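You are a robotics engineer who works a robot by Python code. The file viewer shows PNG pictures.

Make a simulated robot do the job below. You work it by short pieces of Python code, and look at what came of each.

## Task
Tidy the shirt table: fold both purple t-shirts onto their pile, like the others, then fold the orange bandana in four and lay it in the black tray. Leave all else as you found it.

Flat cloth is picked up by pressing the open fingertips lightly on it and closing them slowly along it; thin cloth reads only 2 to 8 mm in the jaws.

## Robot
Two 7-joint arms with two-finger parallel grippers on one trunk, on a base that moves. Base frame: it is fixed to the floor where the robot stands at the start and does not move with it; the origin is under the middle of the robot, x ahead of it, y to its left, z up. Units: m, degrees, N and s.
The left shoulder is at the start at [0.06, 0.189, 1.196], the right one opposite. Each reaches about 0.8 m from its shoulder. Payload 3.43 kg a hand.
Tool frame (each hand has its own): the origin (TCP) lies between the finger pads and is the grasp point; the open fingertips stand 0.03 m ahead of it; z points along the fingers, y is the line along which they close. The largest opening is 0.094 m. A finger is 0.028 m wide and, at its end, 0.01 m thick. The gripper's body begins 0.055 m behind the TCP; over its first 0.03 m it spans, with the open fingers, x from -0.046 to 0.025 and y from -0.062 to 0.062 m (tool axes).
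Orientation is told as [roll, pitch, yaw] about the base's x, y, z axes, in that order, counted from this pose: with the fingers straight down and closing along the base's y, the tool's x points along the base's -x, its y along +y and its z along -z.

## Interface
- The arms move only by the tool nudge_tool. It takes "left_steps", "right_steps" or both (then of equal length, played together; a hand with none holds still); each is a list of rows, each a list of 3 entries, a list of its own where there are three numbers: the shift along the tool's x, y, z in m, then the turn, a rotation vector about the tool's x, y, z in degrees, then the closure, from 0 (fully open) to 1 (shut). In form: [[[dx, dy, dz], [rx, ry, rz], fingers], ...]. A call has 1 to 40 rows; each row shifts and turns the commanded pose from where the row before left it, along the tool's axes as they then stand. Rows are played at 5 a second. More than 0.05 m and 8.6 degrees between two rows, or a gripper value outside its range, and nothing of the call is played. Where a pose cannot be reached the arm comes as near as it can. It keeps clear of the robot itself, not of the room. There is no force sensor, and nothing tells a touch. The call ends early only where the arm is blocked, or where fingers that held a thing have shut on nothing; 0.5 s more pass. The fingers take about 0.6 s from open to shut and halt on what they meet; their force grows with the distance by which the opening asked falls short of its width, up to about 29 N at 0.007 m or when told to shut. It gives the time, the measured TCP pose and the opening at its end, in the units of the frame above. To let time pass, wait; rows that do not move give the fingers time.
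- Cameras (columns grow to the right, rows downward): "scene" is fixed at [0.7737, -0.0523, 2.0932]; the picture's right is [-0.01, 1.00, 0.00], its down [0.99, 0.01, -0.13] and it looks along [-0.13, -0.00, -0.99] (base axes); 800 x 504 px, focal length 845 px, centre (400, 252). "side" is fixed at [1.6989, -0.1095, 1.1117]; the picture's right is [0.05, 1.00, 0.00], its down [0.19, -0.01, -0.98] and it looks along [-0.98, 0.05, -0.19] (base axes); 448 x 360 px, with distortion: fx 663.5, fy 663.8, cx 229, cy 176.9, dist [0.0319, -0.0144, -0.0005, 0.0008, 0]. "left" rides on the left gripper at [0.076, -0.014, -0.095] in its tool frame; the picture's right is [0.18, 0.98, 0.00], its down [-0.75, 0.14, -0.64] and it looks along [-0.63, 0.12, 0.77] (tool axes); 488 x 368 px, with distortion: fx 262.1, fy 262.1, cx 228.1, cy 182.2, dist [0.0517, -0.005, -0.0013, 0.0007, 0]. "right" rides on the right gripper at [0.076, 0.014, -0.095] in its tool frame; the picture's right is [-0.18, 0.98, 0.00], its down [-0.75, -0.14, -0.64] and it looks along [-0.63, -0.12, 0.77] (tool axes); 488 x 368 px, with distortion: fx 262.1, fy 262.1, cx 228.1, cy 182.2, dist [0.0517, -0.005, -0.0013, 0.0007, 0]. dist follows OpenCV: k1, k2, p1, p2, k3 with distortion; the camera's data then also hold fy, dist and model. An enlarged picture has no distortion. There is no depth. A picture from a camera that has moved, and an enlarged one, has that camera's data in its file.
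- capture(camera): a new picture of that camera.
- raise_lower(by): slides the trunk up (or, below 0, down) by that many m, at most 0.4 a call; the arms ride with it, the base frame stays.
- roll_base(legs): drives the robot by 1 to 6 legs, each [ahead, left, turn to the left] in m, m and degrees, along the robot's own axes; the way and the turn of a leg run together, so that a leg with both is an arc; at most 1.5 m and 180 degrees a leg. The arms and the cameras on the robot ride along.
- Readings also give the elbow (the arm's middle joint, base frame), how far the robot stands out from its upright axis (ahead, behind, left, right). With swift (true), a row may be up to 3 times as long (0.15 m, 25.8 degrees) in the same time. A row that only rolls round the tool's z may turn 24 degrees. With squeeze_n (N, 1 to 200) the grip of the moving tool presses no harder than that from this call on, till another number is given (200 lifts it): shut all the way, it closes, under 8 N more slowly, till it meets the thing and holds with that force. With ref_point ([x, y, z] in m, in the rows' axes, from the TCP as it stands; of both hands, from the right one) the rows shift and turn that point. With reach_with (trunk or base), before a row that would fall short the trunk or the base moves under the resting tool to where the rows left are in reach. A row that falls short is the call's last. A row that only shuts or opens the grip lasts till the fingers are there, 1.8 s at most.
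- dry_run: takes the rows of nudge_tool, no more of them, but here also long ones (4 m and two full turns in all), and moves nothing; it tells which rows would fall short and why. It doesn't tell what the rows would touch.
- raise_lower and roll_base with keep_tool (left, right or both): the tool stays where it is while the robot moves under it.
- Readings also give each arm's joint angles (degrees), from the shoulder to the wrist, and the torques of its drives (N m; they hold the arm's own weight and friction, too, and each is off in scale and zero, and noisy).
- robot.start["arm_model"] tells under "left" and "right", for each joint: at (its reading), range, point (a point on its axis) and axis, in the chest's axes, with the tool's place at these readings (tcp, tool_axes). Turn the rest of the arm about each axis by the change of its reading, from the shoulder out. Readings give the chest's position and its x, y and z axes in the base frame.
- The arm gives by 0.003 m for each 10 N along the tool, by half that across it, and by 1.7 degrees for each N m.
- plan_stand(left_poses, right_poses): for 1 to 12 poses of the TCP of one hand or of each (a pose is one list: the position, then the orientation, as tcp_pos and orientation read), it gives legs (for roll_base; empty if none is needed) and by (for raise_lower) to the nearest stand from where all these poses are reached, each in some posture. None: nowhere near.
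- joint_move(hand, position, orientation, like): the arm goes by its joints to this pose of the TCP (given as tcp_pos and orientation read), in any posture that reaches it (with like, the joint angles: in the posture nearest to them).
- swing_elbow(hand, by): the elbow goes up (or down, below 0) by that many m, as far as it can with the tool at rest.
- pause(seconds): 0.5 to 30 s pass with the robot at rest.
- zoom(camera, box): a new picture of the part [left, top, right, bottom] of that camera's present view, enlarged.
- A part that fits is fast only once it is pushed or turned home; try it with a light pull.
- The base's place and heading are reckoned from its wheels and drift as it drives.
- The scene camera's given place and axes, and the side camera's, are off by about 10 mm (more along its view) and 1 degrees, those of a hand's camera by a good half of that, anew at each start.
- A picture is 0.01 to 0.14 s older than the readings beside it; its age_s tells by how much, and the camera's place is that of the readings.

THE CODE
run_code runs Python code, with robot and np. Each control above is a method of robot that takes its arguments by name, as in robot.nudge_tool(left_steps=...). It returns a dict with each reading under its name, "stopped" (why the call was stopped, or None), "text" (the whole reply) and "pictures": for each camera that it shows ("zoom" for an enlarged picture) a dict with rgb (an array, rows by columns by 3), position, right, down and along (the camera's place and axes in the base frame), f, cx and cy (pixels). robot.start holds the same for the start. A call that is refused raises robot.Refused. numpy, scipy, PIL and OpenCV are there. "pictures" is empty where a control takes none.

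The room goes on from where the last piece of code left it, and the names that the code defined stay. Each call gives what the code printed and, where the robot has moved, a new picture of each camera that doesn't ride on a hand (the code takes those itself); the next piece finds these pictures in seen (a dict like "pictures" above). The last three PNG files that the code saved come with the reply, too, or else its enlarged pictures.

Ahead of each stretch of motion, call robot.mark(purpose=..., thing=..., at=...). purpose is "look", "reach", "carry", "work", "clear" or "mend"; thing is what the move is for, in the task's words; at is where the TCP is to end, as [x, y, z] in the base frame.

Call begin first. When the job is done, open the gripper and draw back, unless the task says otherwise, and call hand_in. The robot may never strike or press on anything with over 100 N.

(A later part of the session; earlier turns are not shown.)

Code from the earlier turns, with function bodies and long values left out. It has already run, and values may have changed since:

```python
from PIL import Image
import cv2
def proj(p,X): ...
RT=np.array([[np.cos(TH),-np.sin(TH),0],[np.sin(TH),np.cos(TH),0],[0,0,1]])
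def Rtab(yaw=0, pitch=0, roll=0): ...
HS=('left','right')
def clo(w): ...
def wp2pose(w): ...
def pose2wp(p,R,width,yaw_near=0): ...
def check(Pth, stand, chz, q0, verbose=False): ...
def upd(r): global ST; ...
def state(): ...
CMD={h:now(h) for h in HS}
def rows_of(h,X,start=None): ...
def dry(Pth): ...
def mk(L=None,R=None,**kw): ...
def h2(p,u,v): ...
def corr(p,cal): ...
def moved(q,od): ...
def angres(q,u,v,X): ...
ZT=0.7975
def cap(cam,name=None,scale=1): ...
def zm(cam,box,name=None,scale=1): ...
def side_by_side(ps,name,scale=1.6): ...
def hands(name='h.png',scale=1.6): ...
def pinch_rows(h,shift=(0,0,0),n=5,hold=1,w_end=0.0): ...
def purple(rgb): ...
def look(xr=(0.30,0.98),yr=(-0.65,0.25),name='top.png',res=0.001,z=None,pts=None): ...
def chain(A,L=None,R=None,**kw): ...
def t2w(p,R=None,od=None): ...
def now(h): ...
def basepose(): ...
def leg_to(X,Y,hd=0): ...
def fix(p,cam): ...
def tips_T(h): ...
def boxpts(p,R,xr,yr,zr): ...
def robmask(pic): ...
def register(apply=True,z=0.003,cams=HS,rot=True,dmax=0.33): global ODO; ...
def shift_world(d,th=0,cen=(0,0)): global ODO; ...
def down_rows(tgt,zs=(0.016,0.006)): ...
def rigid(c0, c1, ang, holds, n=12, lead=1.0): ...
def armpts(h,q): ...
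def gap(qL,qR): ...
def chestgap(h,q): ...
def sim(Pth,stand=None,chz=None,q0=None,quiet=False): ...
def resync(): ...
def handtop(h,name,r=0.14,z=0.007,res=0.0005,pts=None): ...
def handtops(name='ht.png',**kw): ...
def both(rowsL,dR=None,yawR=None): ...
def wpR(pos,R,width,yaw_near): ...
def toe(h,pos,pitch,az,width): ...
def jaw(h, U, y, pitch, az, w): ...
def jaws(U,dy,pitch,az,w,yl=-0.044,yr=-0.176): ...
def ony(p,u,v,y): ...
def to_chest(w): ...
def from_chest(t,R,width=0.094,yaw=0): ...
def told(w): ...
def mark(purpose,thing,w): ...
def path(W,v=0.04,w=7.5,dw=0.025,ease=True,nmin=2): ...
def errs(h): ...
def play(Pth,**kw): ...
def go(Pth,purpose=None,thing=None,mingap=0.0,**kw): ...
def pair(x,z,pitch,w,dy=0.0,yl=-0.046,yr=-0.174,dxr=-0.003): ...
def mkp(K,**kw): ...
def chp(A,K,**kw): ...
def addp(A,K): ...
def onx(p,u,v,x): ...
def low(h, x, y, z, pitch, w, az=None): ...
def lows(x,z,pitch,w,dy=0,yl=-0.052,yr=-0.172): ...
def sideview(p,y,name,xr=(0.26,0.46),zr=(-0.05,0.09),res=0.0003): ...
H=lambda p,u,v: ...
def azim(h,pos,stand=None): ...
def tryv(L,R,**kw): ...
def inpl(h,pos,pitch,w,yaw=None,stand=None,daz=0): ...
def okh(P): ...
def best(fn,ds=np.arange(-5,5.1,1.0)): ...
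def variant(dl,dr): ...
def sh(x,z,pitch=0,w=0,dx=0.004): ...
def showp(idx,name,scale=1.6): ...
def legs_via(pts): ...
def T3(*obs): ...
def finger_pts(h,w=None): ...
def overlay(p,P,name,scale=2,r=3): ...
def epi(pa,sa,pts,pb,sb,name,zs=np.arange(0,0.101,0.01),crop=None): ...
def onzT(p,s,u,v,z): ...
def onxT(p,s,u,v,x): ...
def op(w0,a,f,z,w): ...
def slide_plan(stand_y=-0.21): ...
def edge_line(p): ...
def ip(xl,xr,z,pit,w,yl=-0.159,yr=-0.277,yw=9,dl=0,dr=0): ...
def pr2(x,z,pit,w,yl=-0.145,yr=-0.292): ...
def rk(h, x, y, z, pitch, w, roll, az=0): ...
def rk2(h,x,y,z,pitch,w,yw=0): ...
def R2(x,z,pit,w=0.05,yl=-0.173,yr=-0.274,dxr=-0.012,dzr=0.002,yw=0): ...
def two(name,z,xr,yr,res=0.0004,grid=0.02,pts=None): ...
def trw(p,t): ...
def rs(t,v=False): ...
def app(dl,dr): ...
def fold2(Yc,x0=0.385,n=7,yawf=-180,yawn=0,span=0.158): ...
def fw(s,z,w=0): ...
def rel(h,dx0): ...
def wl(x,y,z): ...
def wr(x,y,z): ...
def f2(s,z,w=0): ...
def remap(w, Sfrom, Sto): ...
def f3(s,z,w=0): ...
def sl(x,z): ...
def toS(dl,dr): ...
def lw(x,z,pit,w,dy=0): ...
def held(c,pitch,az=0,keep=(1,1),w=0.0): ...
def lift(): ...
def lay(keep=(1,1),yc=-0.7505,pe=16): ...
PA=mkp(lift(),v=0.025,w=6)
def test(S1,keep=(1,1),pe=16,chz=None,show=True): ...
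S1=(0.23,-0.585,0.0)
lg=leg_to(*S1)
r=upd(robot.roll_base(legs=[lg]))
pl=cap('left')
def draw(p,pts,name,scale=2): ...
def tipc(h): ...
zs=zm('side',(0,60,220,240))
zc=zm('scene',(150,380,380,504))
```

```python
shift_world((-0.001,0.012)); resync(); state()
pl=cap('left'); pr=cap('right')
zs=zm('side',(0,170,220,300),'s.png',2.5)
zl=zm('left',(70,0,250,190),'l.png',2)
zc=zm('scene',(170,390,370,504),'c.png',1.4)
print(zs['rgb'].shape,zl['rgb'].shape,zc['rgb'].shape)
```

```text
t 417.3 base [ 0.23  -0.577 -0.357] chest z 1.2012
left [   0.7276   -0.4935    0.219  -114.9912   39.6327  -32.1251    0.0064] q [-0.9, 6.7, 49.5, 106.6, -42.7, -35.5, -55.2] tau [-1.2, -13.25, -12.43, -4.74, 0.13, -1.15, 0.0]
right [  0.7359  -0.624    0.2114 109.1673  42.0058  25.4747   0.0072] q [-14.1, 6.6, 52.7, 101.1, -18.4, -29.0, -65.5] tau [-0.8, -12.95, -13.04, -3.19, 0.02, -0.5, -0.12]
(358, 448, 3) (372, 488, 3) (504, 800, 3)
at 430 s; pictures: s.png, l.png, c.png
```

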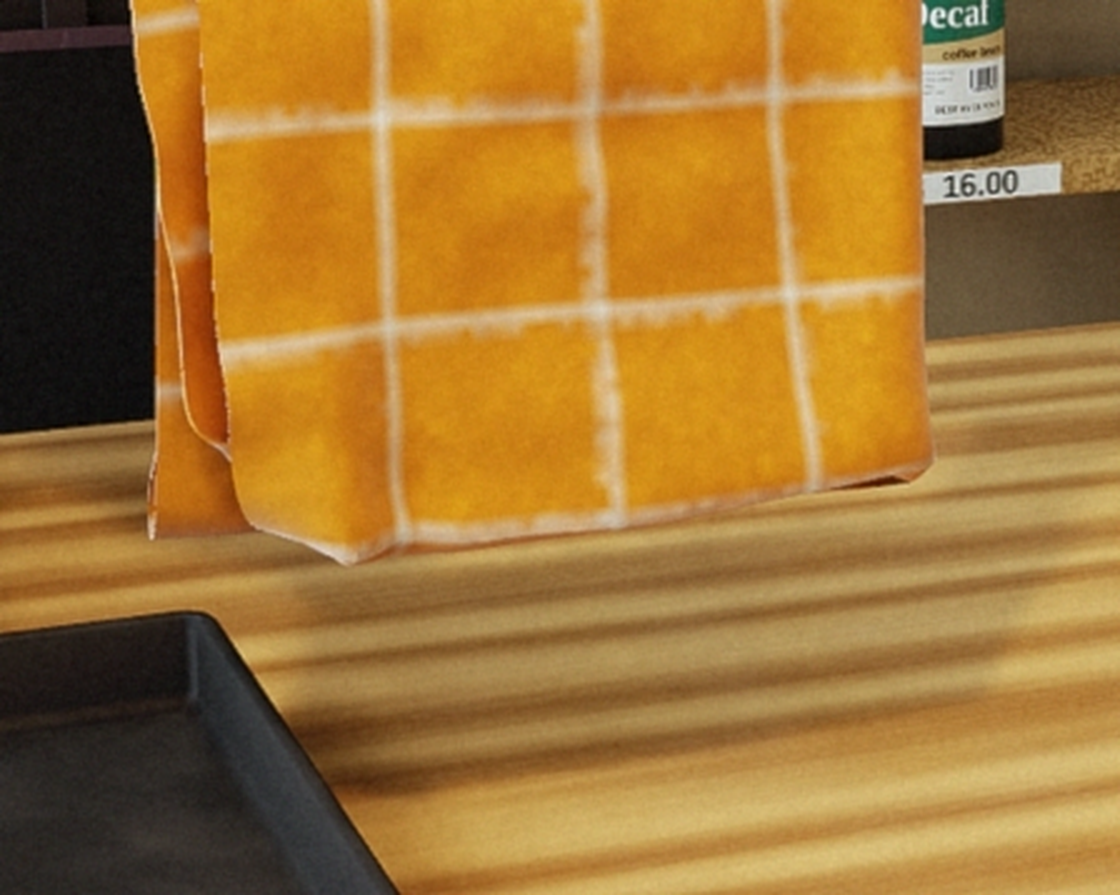

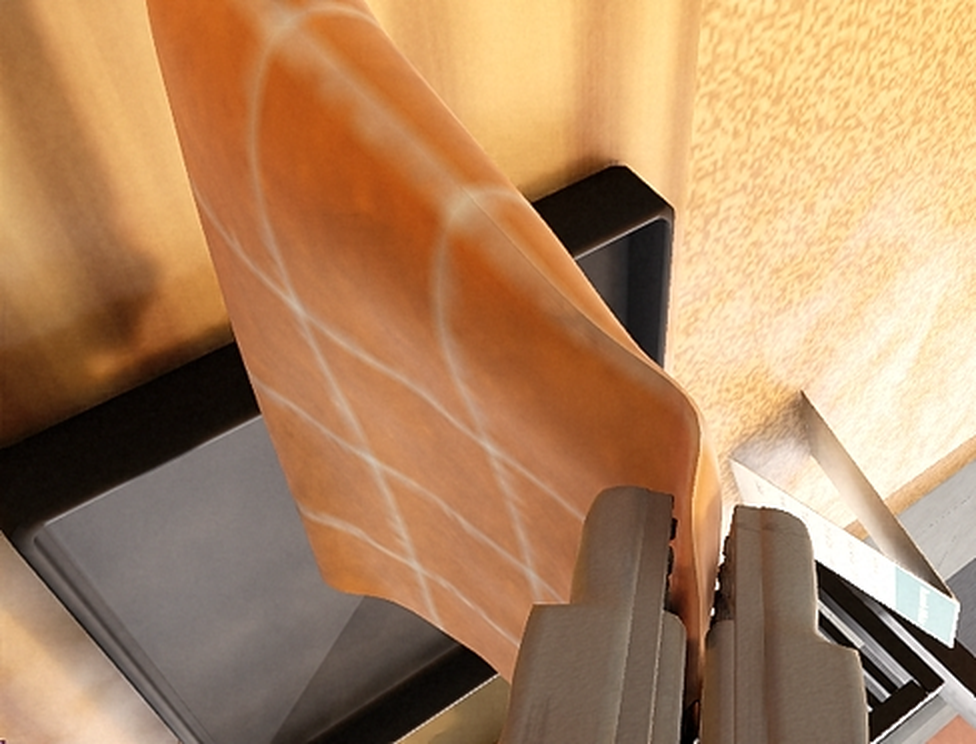

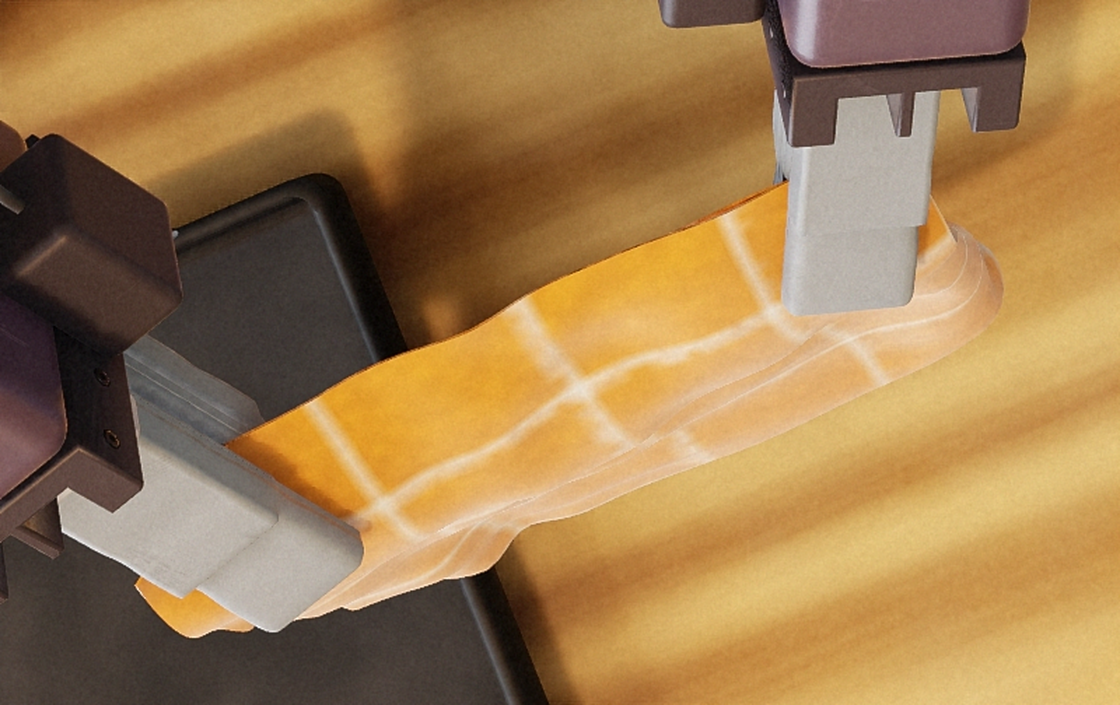

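```python
print('bottom leaf right corner',T3((zs,2.5,152,539),(zl,2,326,585)))
print('top leaf stripe1 bottom',T3((zs,2.5,815,482),(zc,1.4,884,383)))
print('top leaf stripe2 bottom',T3((zs,2.5,620,522),(zc,1.4,706,458)))
print('top leaf stripe3 bottom',T3((zs,2.5,402,530),(zc,1.4,505,530)))
print('top leaf corner',T3((zs,2.5,350,555),(zc,1.4,490,570)))
print('nose bottom',T3((zs,2.5,932,465),(zc,1.4,1002,292)))
for uv in [(40,538),(672,208)]: print(onzT(zl,2,*uv,0.03))
```

```text
bottom leaf right corner (array([ 0.7166, -0.6574,  0.0743]), array([3.4, 3.4]))
top leaf stripe1 bottom (array([ 0.7592, -0.5091,  0.0787]), array([1.9, 1.9]))
top leaf stripe2 bottom (array([ 0.7588, -0.5575,  0.0749]), array([2., 2.]))
top leaf stripe3 bottom (array([ 0.7552, -0.6086,  0.0788]), array([2.9, 2.9]))
top leaf corner (array([ 0.7622, -0.6191,  0.0759]), array([0.1, 0.1]))
nose bottom (array([ 0.7501, -0.4744,  0.0762]), array([1.1, 1.1]))
[ 0.6596 -0.6399  0.03  ]
[ 0.8916 -0.6349  0.03  ]
at 430 s; pictures: none, as the robot has not moved
```

```python
yc=-0.7505
K1=[held((0.80,-0.635,0.21),46),held((0.885,-0.725,0.198),47),held((0.921,yc,0.182),47)]
P1=mkp(K1,v=0.03)
K2=[held((0.917,yc,0.168),47),held((0.885,yc,0.155),44),held((0.85,yc,0.132),40),held((0.805,yc,0.090),33),held((0.762,yc,0.048),26),held((0.735,yc,0.023),21)]
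Pall=chp(P1,K2,v=0.022)
o,g,cg=sim(Pall); dry(Pall)
for h in HS: print(np.round(np.array(o[h][1])[::3]).astype(int))
```

```text
SIM n 24 ik {'left': 0.0003, 'right': 0.0003} arm gap (0.105, 5) chest gap {'left': 0.183, 'right': 0.178}
DRY: every row is in reach
[[ -4   9  49 103 -41 -34 -54]
 [-13  19  45  90 -33 -26 -53]
 [-19  32  38  75 -31 -18 -50]
 [-23  54  20  63 -43 -10 -35]
 [-24  55  24  60 -39 -10 -38]
 [-25  49  31  66 -34 -12 -39]
 [-27  51  30  71 -38 -13 -32]
 [-28  56  26  76 -45 -14 -23]]
[[-11   9  51  99 -24 -29 -63]
 [  1  20  43  92 -45 -28 -52]
 [  9  34  32  84 -64 -29 -38]
 [ 14  52  17  72 -84 -29 -20]
 [ 15  54  19  71 -83 -30 -23]
 [ 16  50  24  78 -81 -29 -27]
 [ 17  51  26  81 -83 -28 -26]
 [ 18  54  26  83 -87 -26 -24]]
at 435 s; pictures: scene, side
```

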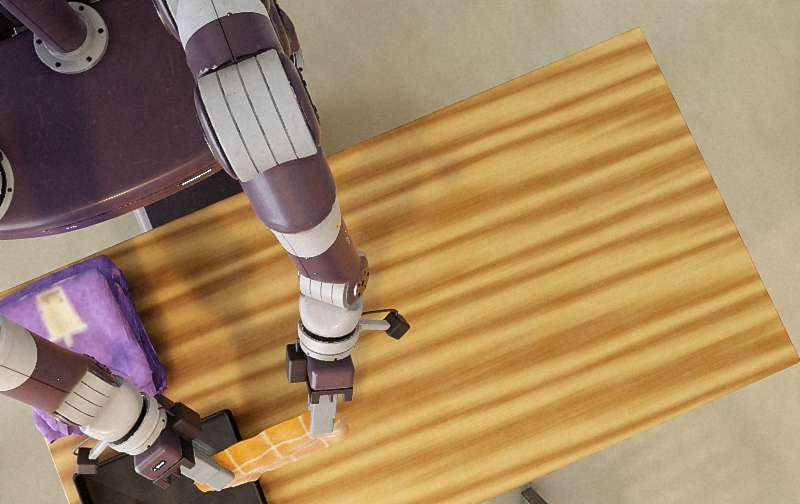

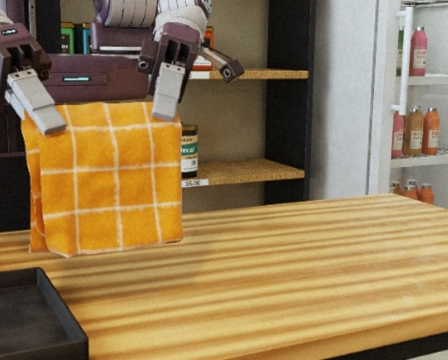

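```python
mark('carry','orange bandana',P1['right'][-1]); play(P1)
pl,pr=hands('h.png')
zs=zm('side',(0,120,200,360),'s.png',2)
```

```text
left cmd [   0.916   -0.685    0.186 -115.706   41.505  -32.693    0.   ] err mm [-0.2 -2.2 -0.1] deg 0.4 w 0.0064 q [-23  56  17  63 -46  -9 -32] tau [0.23, -25.21, -15.42, -7.04]
right cmd [  0.926  -0.816   0.178 110.997  43.478  26.501   0.   ] err mm [-1.1 -0.9 -0.4] deg 0.2 w 0.0072 q [ 14  53  17  71 -85 -29 -19] tau [0.59, -23.2, -15.57, -3.89]
at 439 s; pictures: scene, side, h.png, s.png
```

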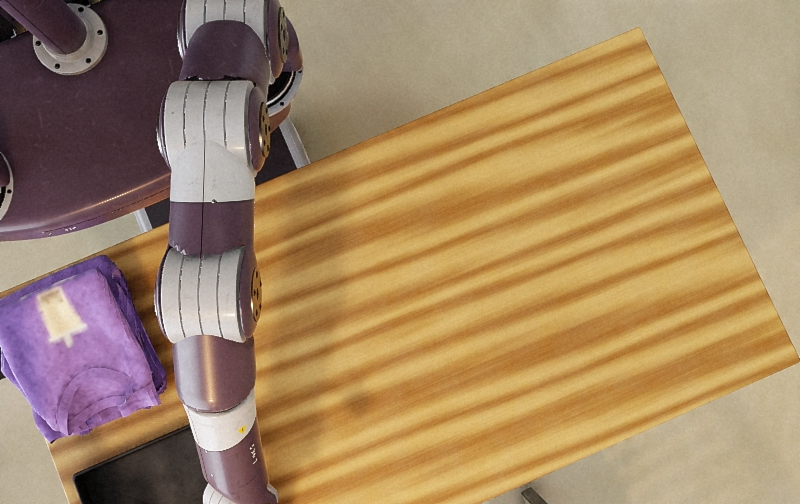

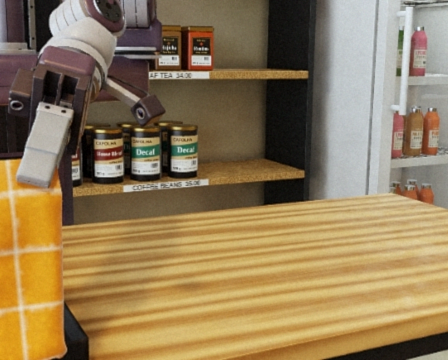

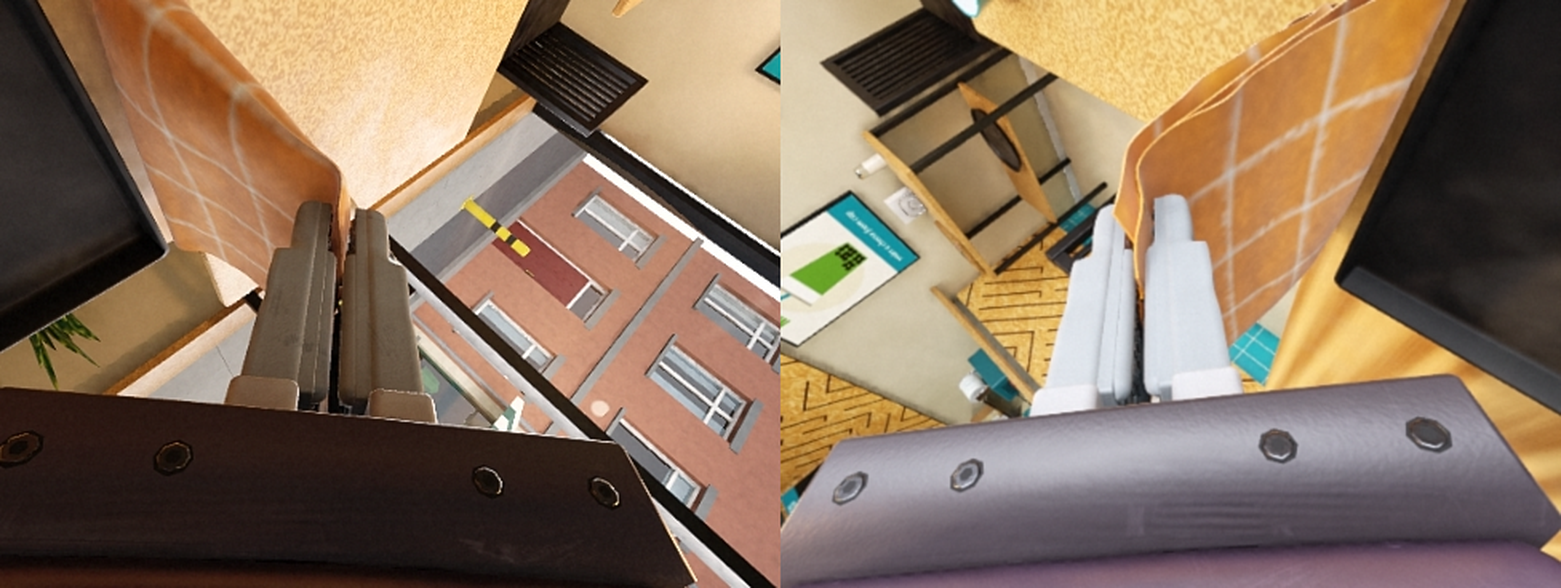

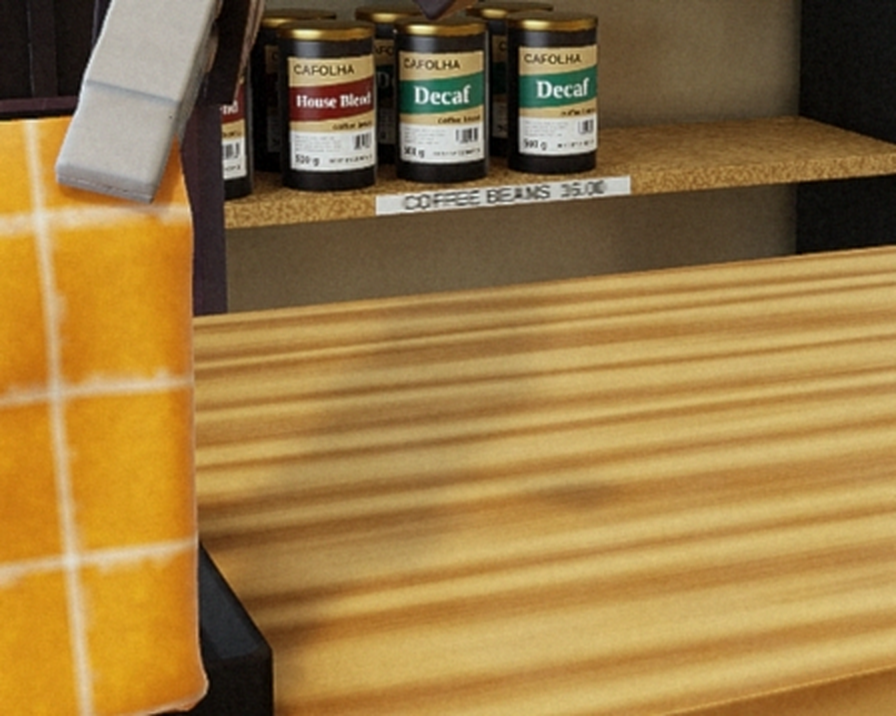

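```python
print('L: tray far right top',onzT(pl,1.6,166,250,0.03),'cloth corner',onzT(pl,1.6,177,248,0.037))
print('R: tray far left top',onzT(pr,1.6,1338-780,283,0.03))
print('side nose',onxT(zs,2,207,690,0.94),'tip',onxT(zs,2,105,195,0.925))
two('t.png',0.03,(0.70,0.98),(-0.94,-0.56),res=0.0005,grid=0.05)
```

```text
L: tray far right top [ 0.891 -0.868  0.03 ] cloth corner [ 0.8975 -0.8627  0.037 ]
R: tray far left top [ 0.8976 -0.6278  0.03  ]
side nose [ 0.94  -0.662  0.044] tip [ 0.925 -0.681  0.195]
at 439 s; pictures: t.png
```

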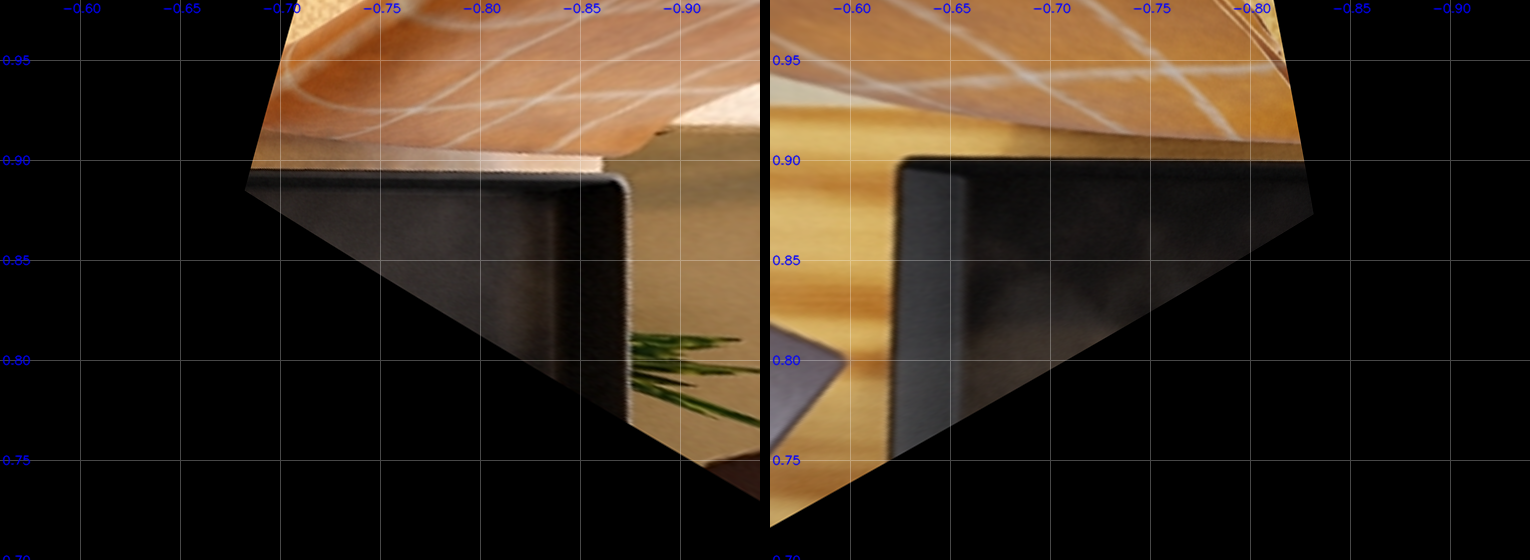

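```python
yc=-0.747
K2=[held((0.912,yc-0.002,0.167),47),held((0.885,yc,0.153),44),held((0.85,yc,0.130),40),held((0.805,yc,0.090),33),held((0.772,yc,0.058),28)]
P2=mkp(K2,v=0.02)
go(P2,'carry','orange bandana')
pl,pr=hands('h.png')
zs=zm('side',(0,200,160,360),'s.png',2)
```

```text
SIM n 11 ik {'left': 0.0002, 'right': 0.0003} arm gap [0.105 0.105 0.105 0.105 0.105 0.105 0.105 0.105 0.105 0.105 0.105] chest gap {'left': 0.198, 'right': 0.215}
DRY: every row is in reach
left cmd [   0.769   -0.682    0.063 -104.525   24.922  -26.49     0.   ] err mm [-0.6 -0.9 -0.4] deg 0.1 w 0.0064 q [-27  50  32  74 -39 -15 -30] tau [-0.99, -22.92, -13.14, -4.58]
right cmd [  0.775  -0.812   0.053 101.692  26.051  21.125   0.   ] err mm [-0.3 -0.7 -0.2] deg 0.1 w 0.0072 q [ 17  51  29  84 -81 -26 -29] tau [-0.98, -19.86, -12.63, -2.61]
at 443 s; pictures: scene, side, h.png, s.png
```

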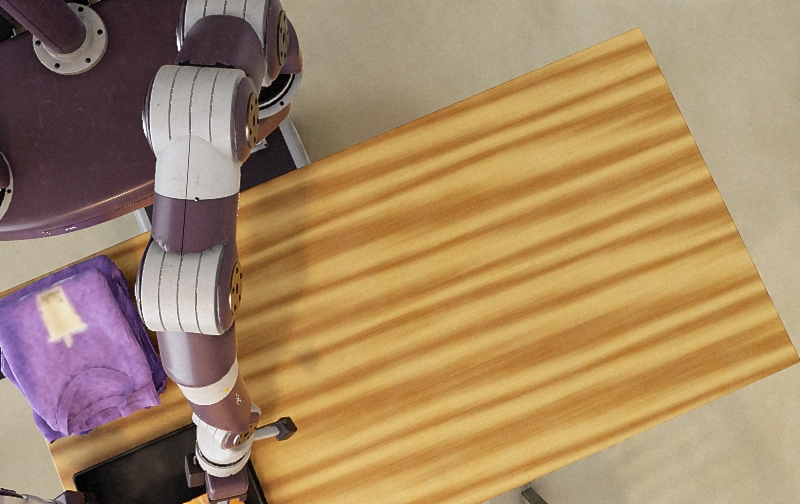

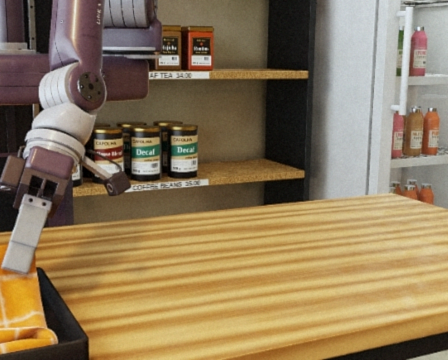

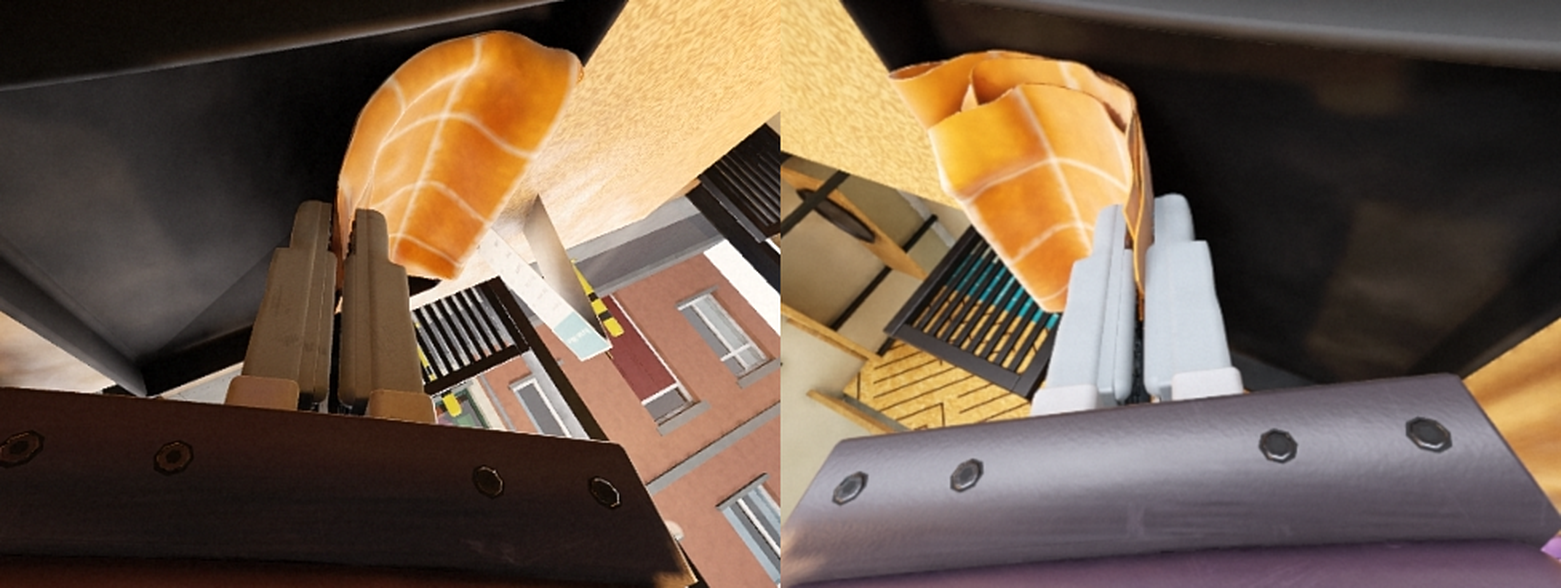

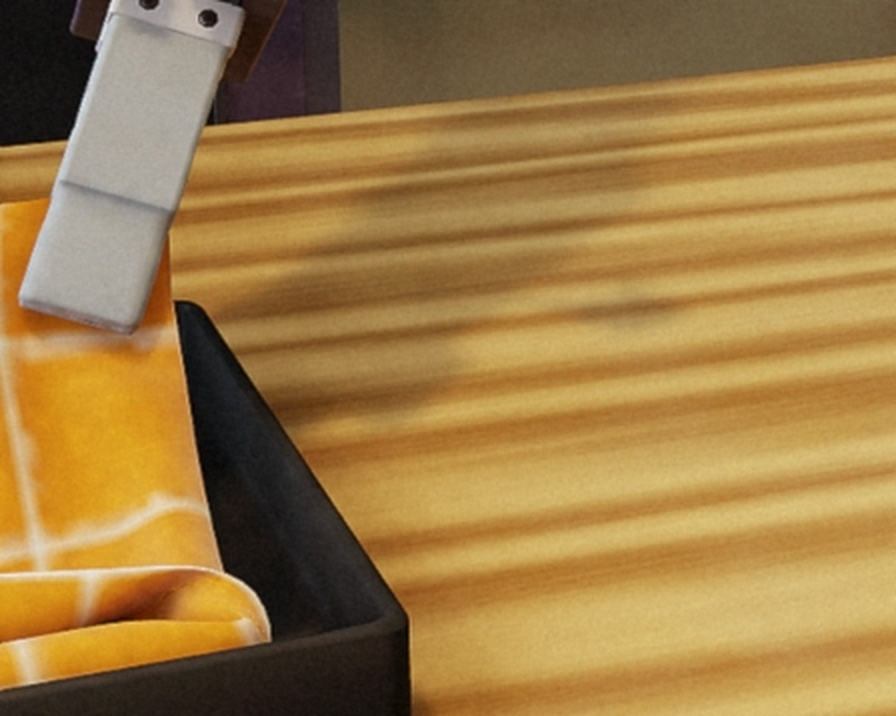

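```python
def heldf(x,z,pitch,f,w=0.0):
    K=held((x,yc,z),pitch,w=w)
    for k,s in zip(K,(-1,1)):
        k[0]=(1-f)*k[0]+f*(x+s*0.006); k[2]=(1-f)*k[2]+f*z
    return K
K3=[heldf(0.748,0.038,25,0.6),heldf(0.729,0.026,22,1)]
P3=mkp(K3,v=0.012)
def lowest(w):
    R=Rtab(*w[3:6]); return min((w[:3]+R@np.array([sx*0.014,sy*(w[6]/2+0.0135),0]))[2] for sx in(-1,1) for sy in(-1,1))
def bodynear(w):
    R=Rtab(*w[3:6]); P=np.array([w[:3]+R@np.array([x,y,z]) for x in(-0.046,0.025) for y in(-0.062,0.062) for z in(-0.085,-0.115)]); return np.round(P[P[:,0].argmin()],3)
print([ (round(lowest(k),4),bodynear(k)) for k in K3[-1]])
go(P3,'carry','orange bandana')
pl,pr=hands('h.png')
zs=zm('side',(0,200,160,360),'s.png',2)
zc=zm('scene',(20,370,300,504),'c.png',1.2)
```

```text
[(np.float64(0.0158), array([ 0.619, -0.675,  0.117])), (np.float64(0.0169), array([ 0.63 , -0.808,  0.117]))]
SIM n 6 ik {'left': 0.0003, 'right': 0.0002} arm gap [0.105 0.105 0.105 0.105 0.105 0.105] chest gap {'left': 0.183, 'right': 0.206}
DRY: every row is in reach
left cmd [   0.723   -0.682    0.026 -101.689   19.526  -25.416    0.   ] err mm [-1.5 -0.5 -0. ] deg 0.3 w 0.0064 q [-29  53  34  77 -40 -17 -26] tau [-1.38, -22.24, -12.89, -4.0]
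right cmd [ 0.735 -0.812  0.026 99.388 20.437 20.214  0.   ] err mm [-0.3  0.2  0. ] deg 0.1 w 0.0072 q [ 18  52  29  86 -84 -25 -27] tau [-1.23, -19.46, -12.02, -1.89]
at 451 s; pictures: scene, side, h.png, s.png, c.png
```

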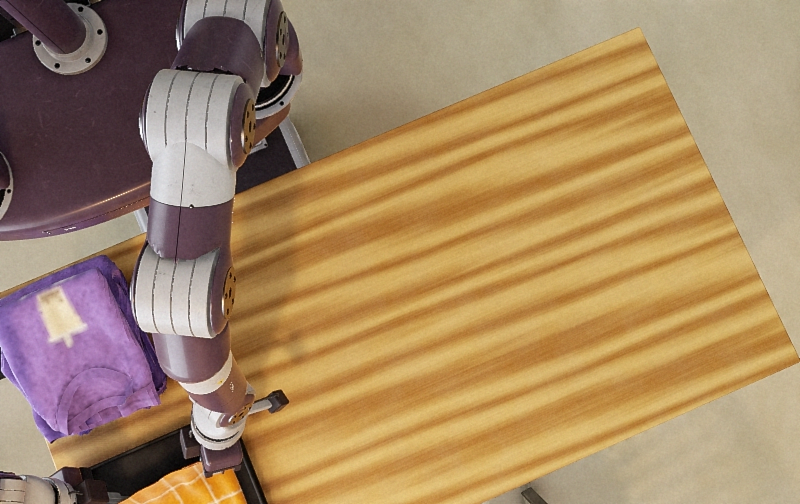

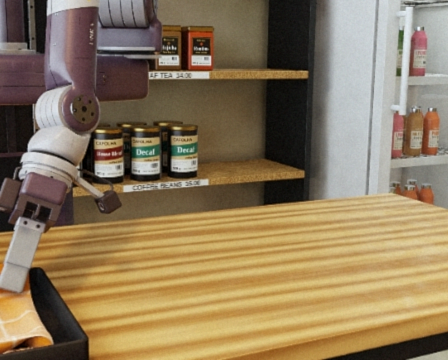

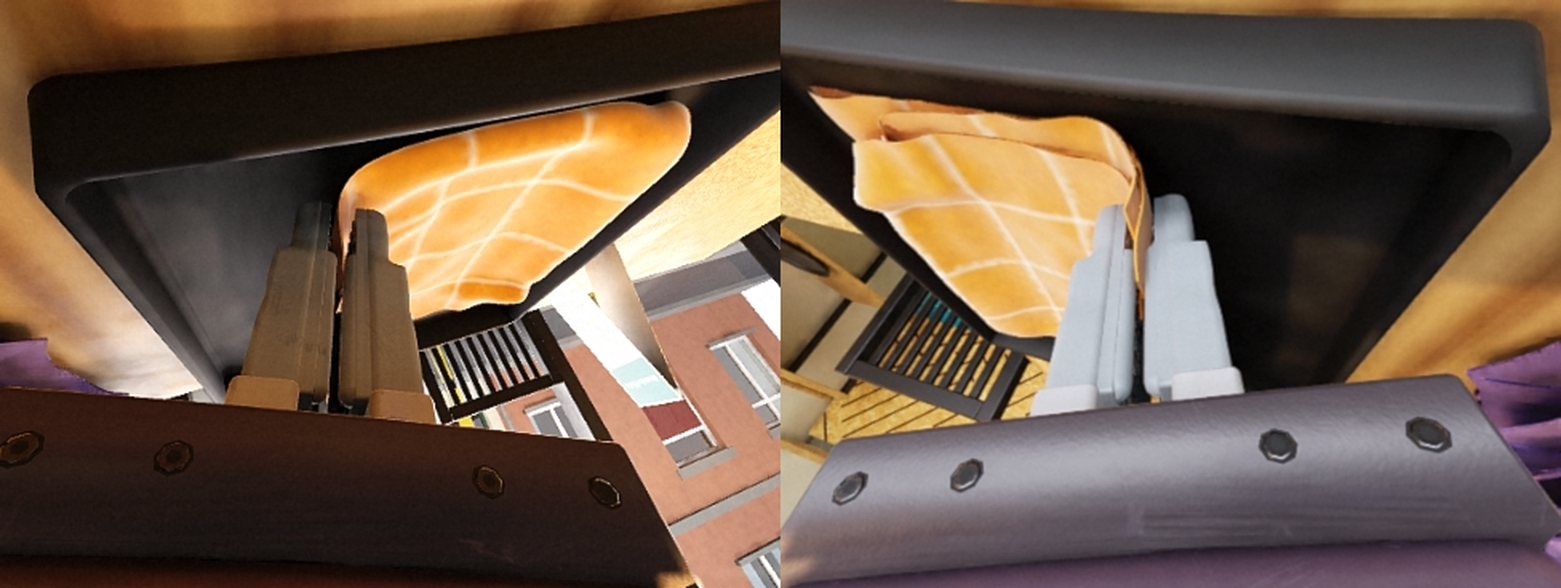

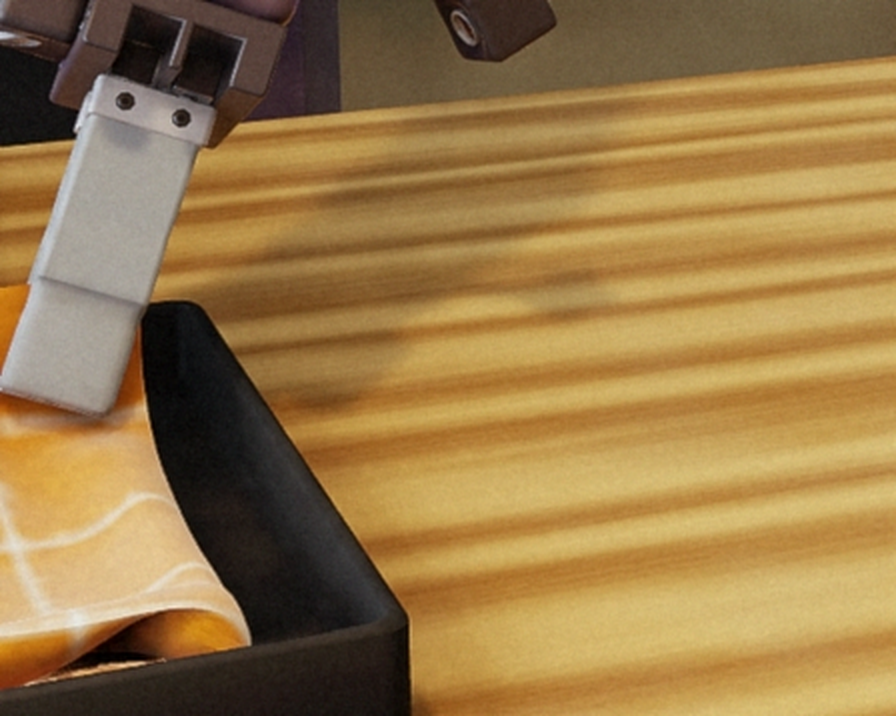

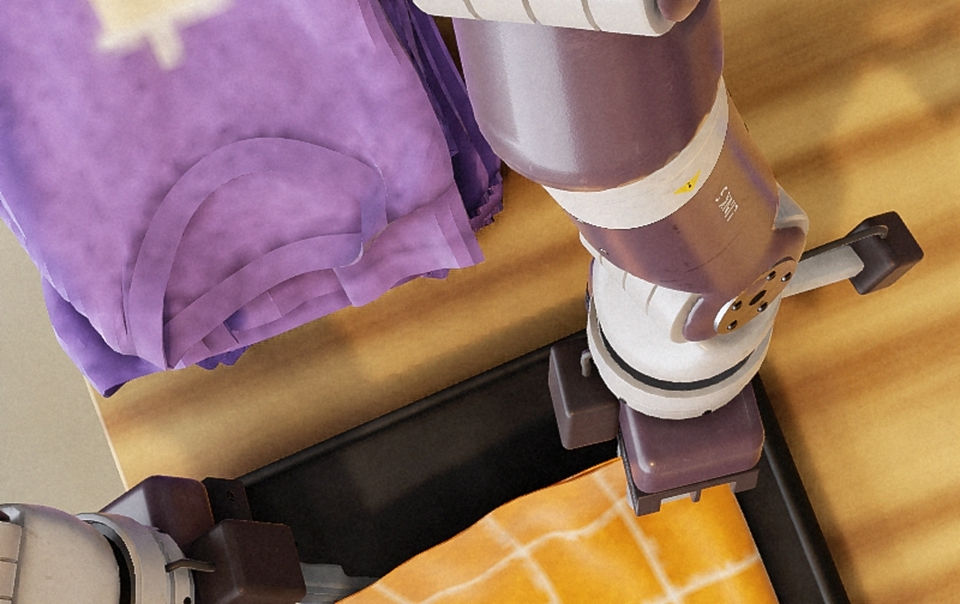

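```python
print('far-left corner',T3((zs,2,245,632),(pl,1.6,688,118)))
print('far right bottom-leaf corner',onzT(pr,1.6,808-780,90,0.010), 'top leaf corner',onzT(pr,1.6,855-780,200,0.022))
two('t.png',0.012,(0.63,0.93),(-0.90,-0.60),res=0.0005,grid=0.05)
```

```text
far-left corner (array([ 0.8592, -0.6601,  0.0201]), array([0.4, 0.4]))
far right bottom-leaf corner [ 0.8744 -0.8415  0.01  ] top leaf corner [ 0.8913 -0.7911  0.022 ]
at 456 s; pictures: t.png
```

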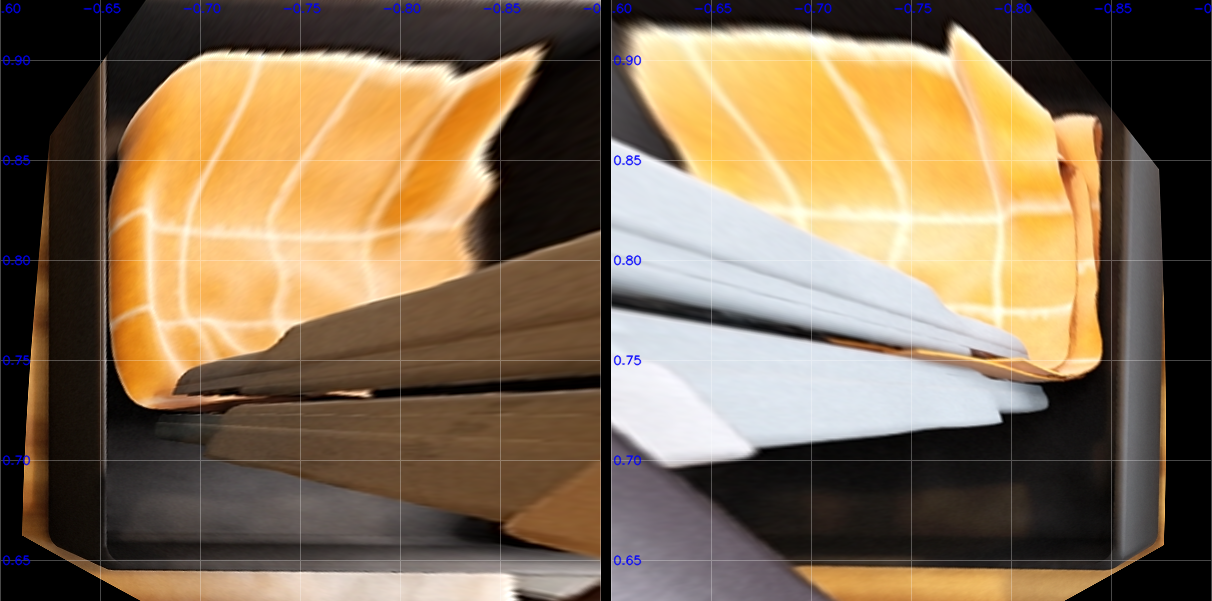

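```python
def off(K,dx,dz,w,dy=0):
    return [k+np.array([dx,s*dy,dz,0,0,0,0])*1+np.r_[np.zeros(6),w-k[6]] for k,s in zip(K,(1,-1))]
K0=[CMD['left'].copy(),CMD['right'].copy()]
KA=[off(K0,0,0.001,0.018),off(K0,0,0.007,0.04),off(K0,-0.001,0.022,0.055),off(K0,-0.003,0.05,0.055)]
PR=mkp(KA,v=0.012,dw=0.012)
PR=chp(PR,[off(K0,-0.003,0.10,0.055,0.005),off(heldf(0.735,0.026,26,1),0,0.165,0.055,0.015)],v=0.035)
print(np.round(PR['left'][:,[0,1,2,6]],3)); print([round(lowest(w),3) for w in PR['left'][:6]])
go(PR,'clear','orange bandana')
pl,pr=hands('h.png')
zs=zm('side',(0,200,160,360),'s.png',2)
two('t.png',0.012,(0.62,0.93),(-0.91,-0.59),res=0.0005,grid=0.05)
```

```text
[[ 0.723 -0.682  0.026  0.006]
 [ 0.723 -0.682  0.027  0.017]
 [ 0.723 -0.682  0.029  0.027]
 [ 0.723 -0.682  0.032  0.038]
 [ 0.723 -0.682  0.039  0.049]
 [ 0.722 -0.682  0.05   0.055]
 [ 0.721 -0.682  0.06   0.055]
 [ 0.72  -0.682  0.071  0.055]
 [ 0.72  -0.682  0.076  0.055]
 [ 0.72  -0.681  0.092  0.055]
 [ 0.72  -0.678  0.121  0.055]
 [ 0.722 -0.674  0.15   0.055]
 [ 0.726 -0.669  0.178  0.055]
 [ 0.729 -0.667  0.191  0.055]]
[np.float64(0.015), np.float64(0.013), np.float64(0.013), np.float64(0.015), np.float64(0.02), np.float64(0.029)]
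SIM n 14 ik {'left': 0.0003, 'right': 0.0003} arm gap [0.105 0.105 0.105 0.105 0.105 0.105 0.105 0.105 0.105 0.108 0.114 0.121
 0.13  0.135] chest gap {'left': 0.183, 'right': 0.206}
DRY: every row is in reach
left cmd [   0.729   -0.667    0.191 -103.555   23.129  -26.095    0.055] err mm [-0.2 -0.6  0.1] deg 0.1 w 0.0554 q [-27  32  19 101 -59 -12  -8] tau [-1.52, -18.98, -13.07, -5.24]
right cmd [  0.741  -0.827   0.191 100.902  24.183  20.789   0.055] err mm [-0.6 -0.3  0.3] deg 0.3 w 0.0551 q [  20   33   14  106 -108  -28   -3] tau [-0.7, -16.7, -12.28, -3.15]
at 464 s; pictures: scene, side, h.png, s.png, t.png
```

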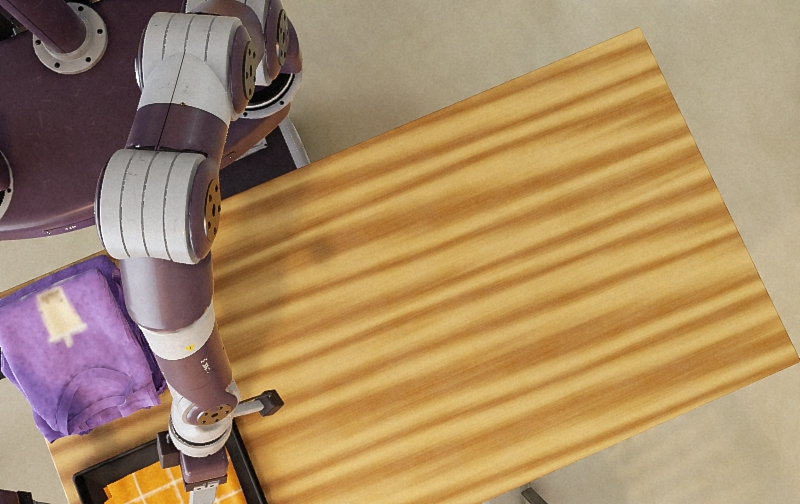

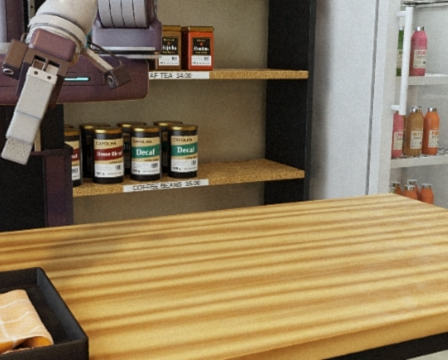

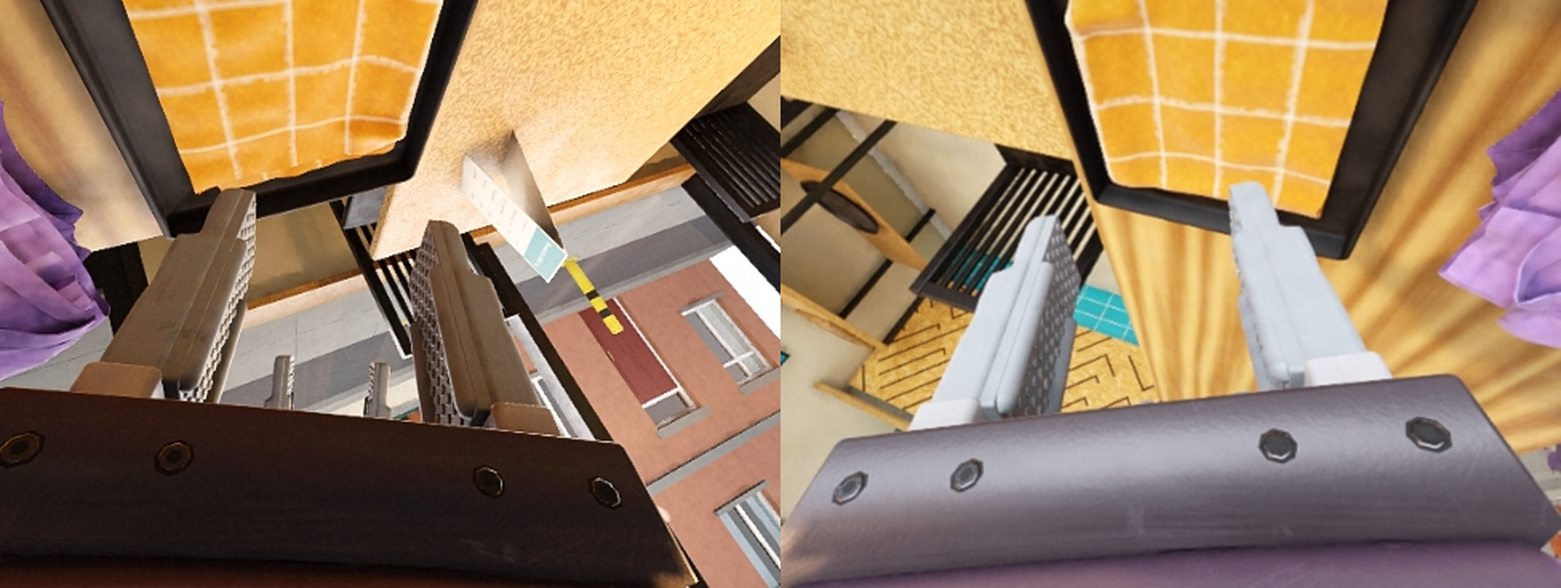

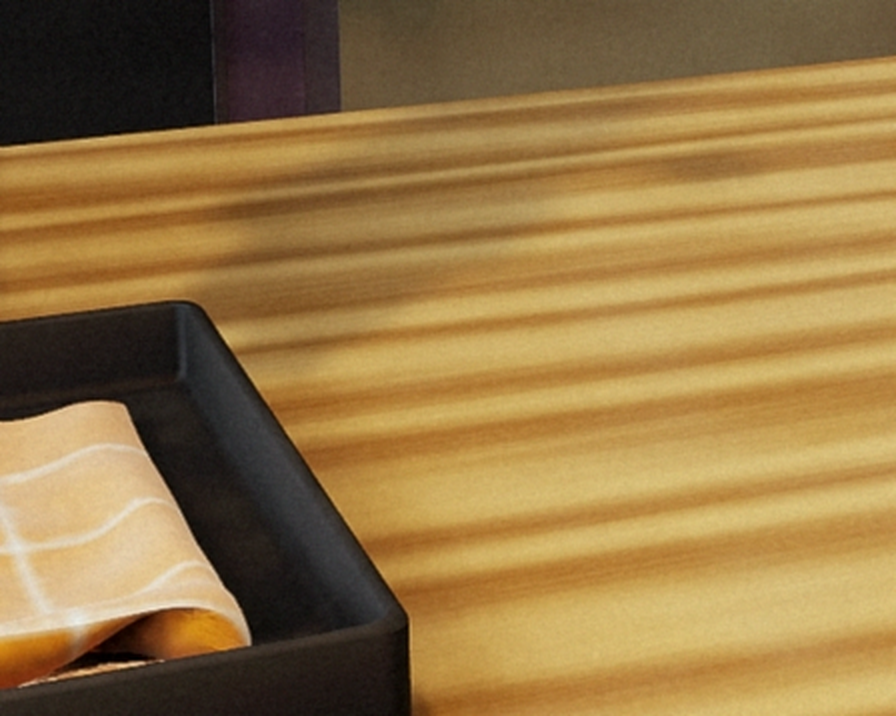

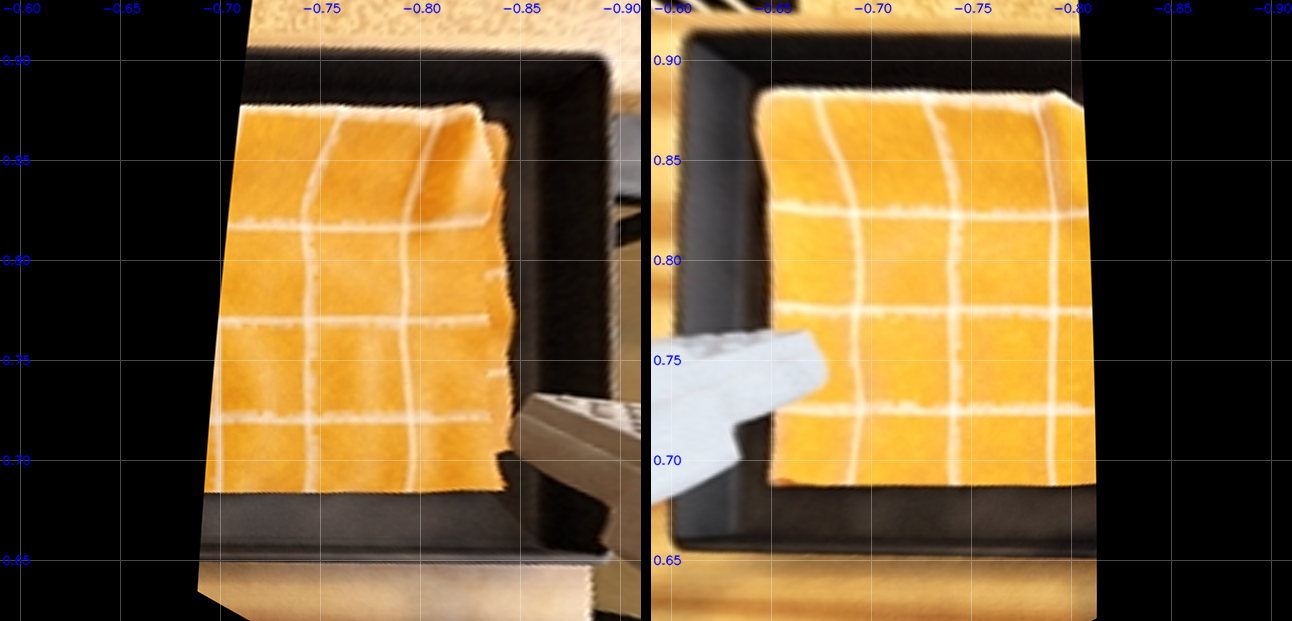

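```python
zm('left',(60,0,300,150),'l.png',2.2)
zm('right',(140,0,400,160),'r.png',2.2)
zm('side',(0,280,100,360),'s.png',2);
```

```text
at 464 s; pictures: l.png, r.png, s.png
```

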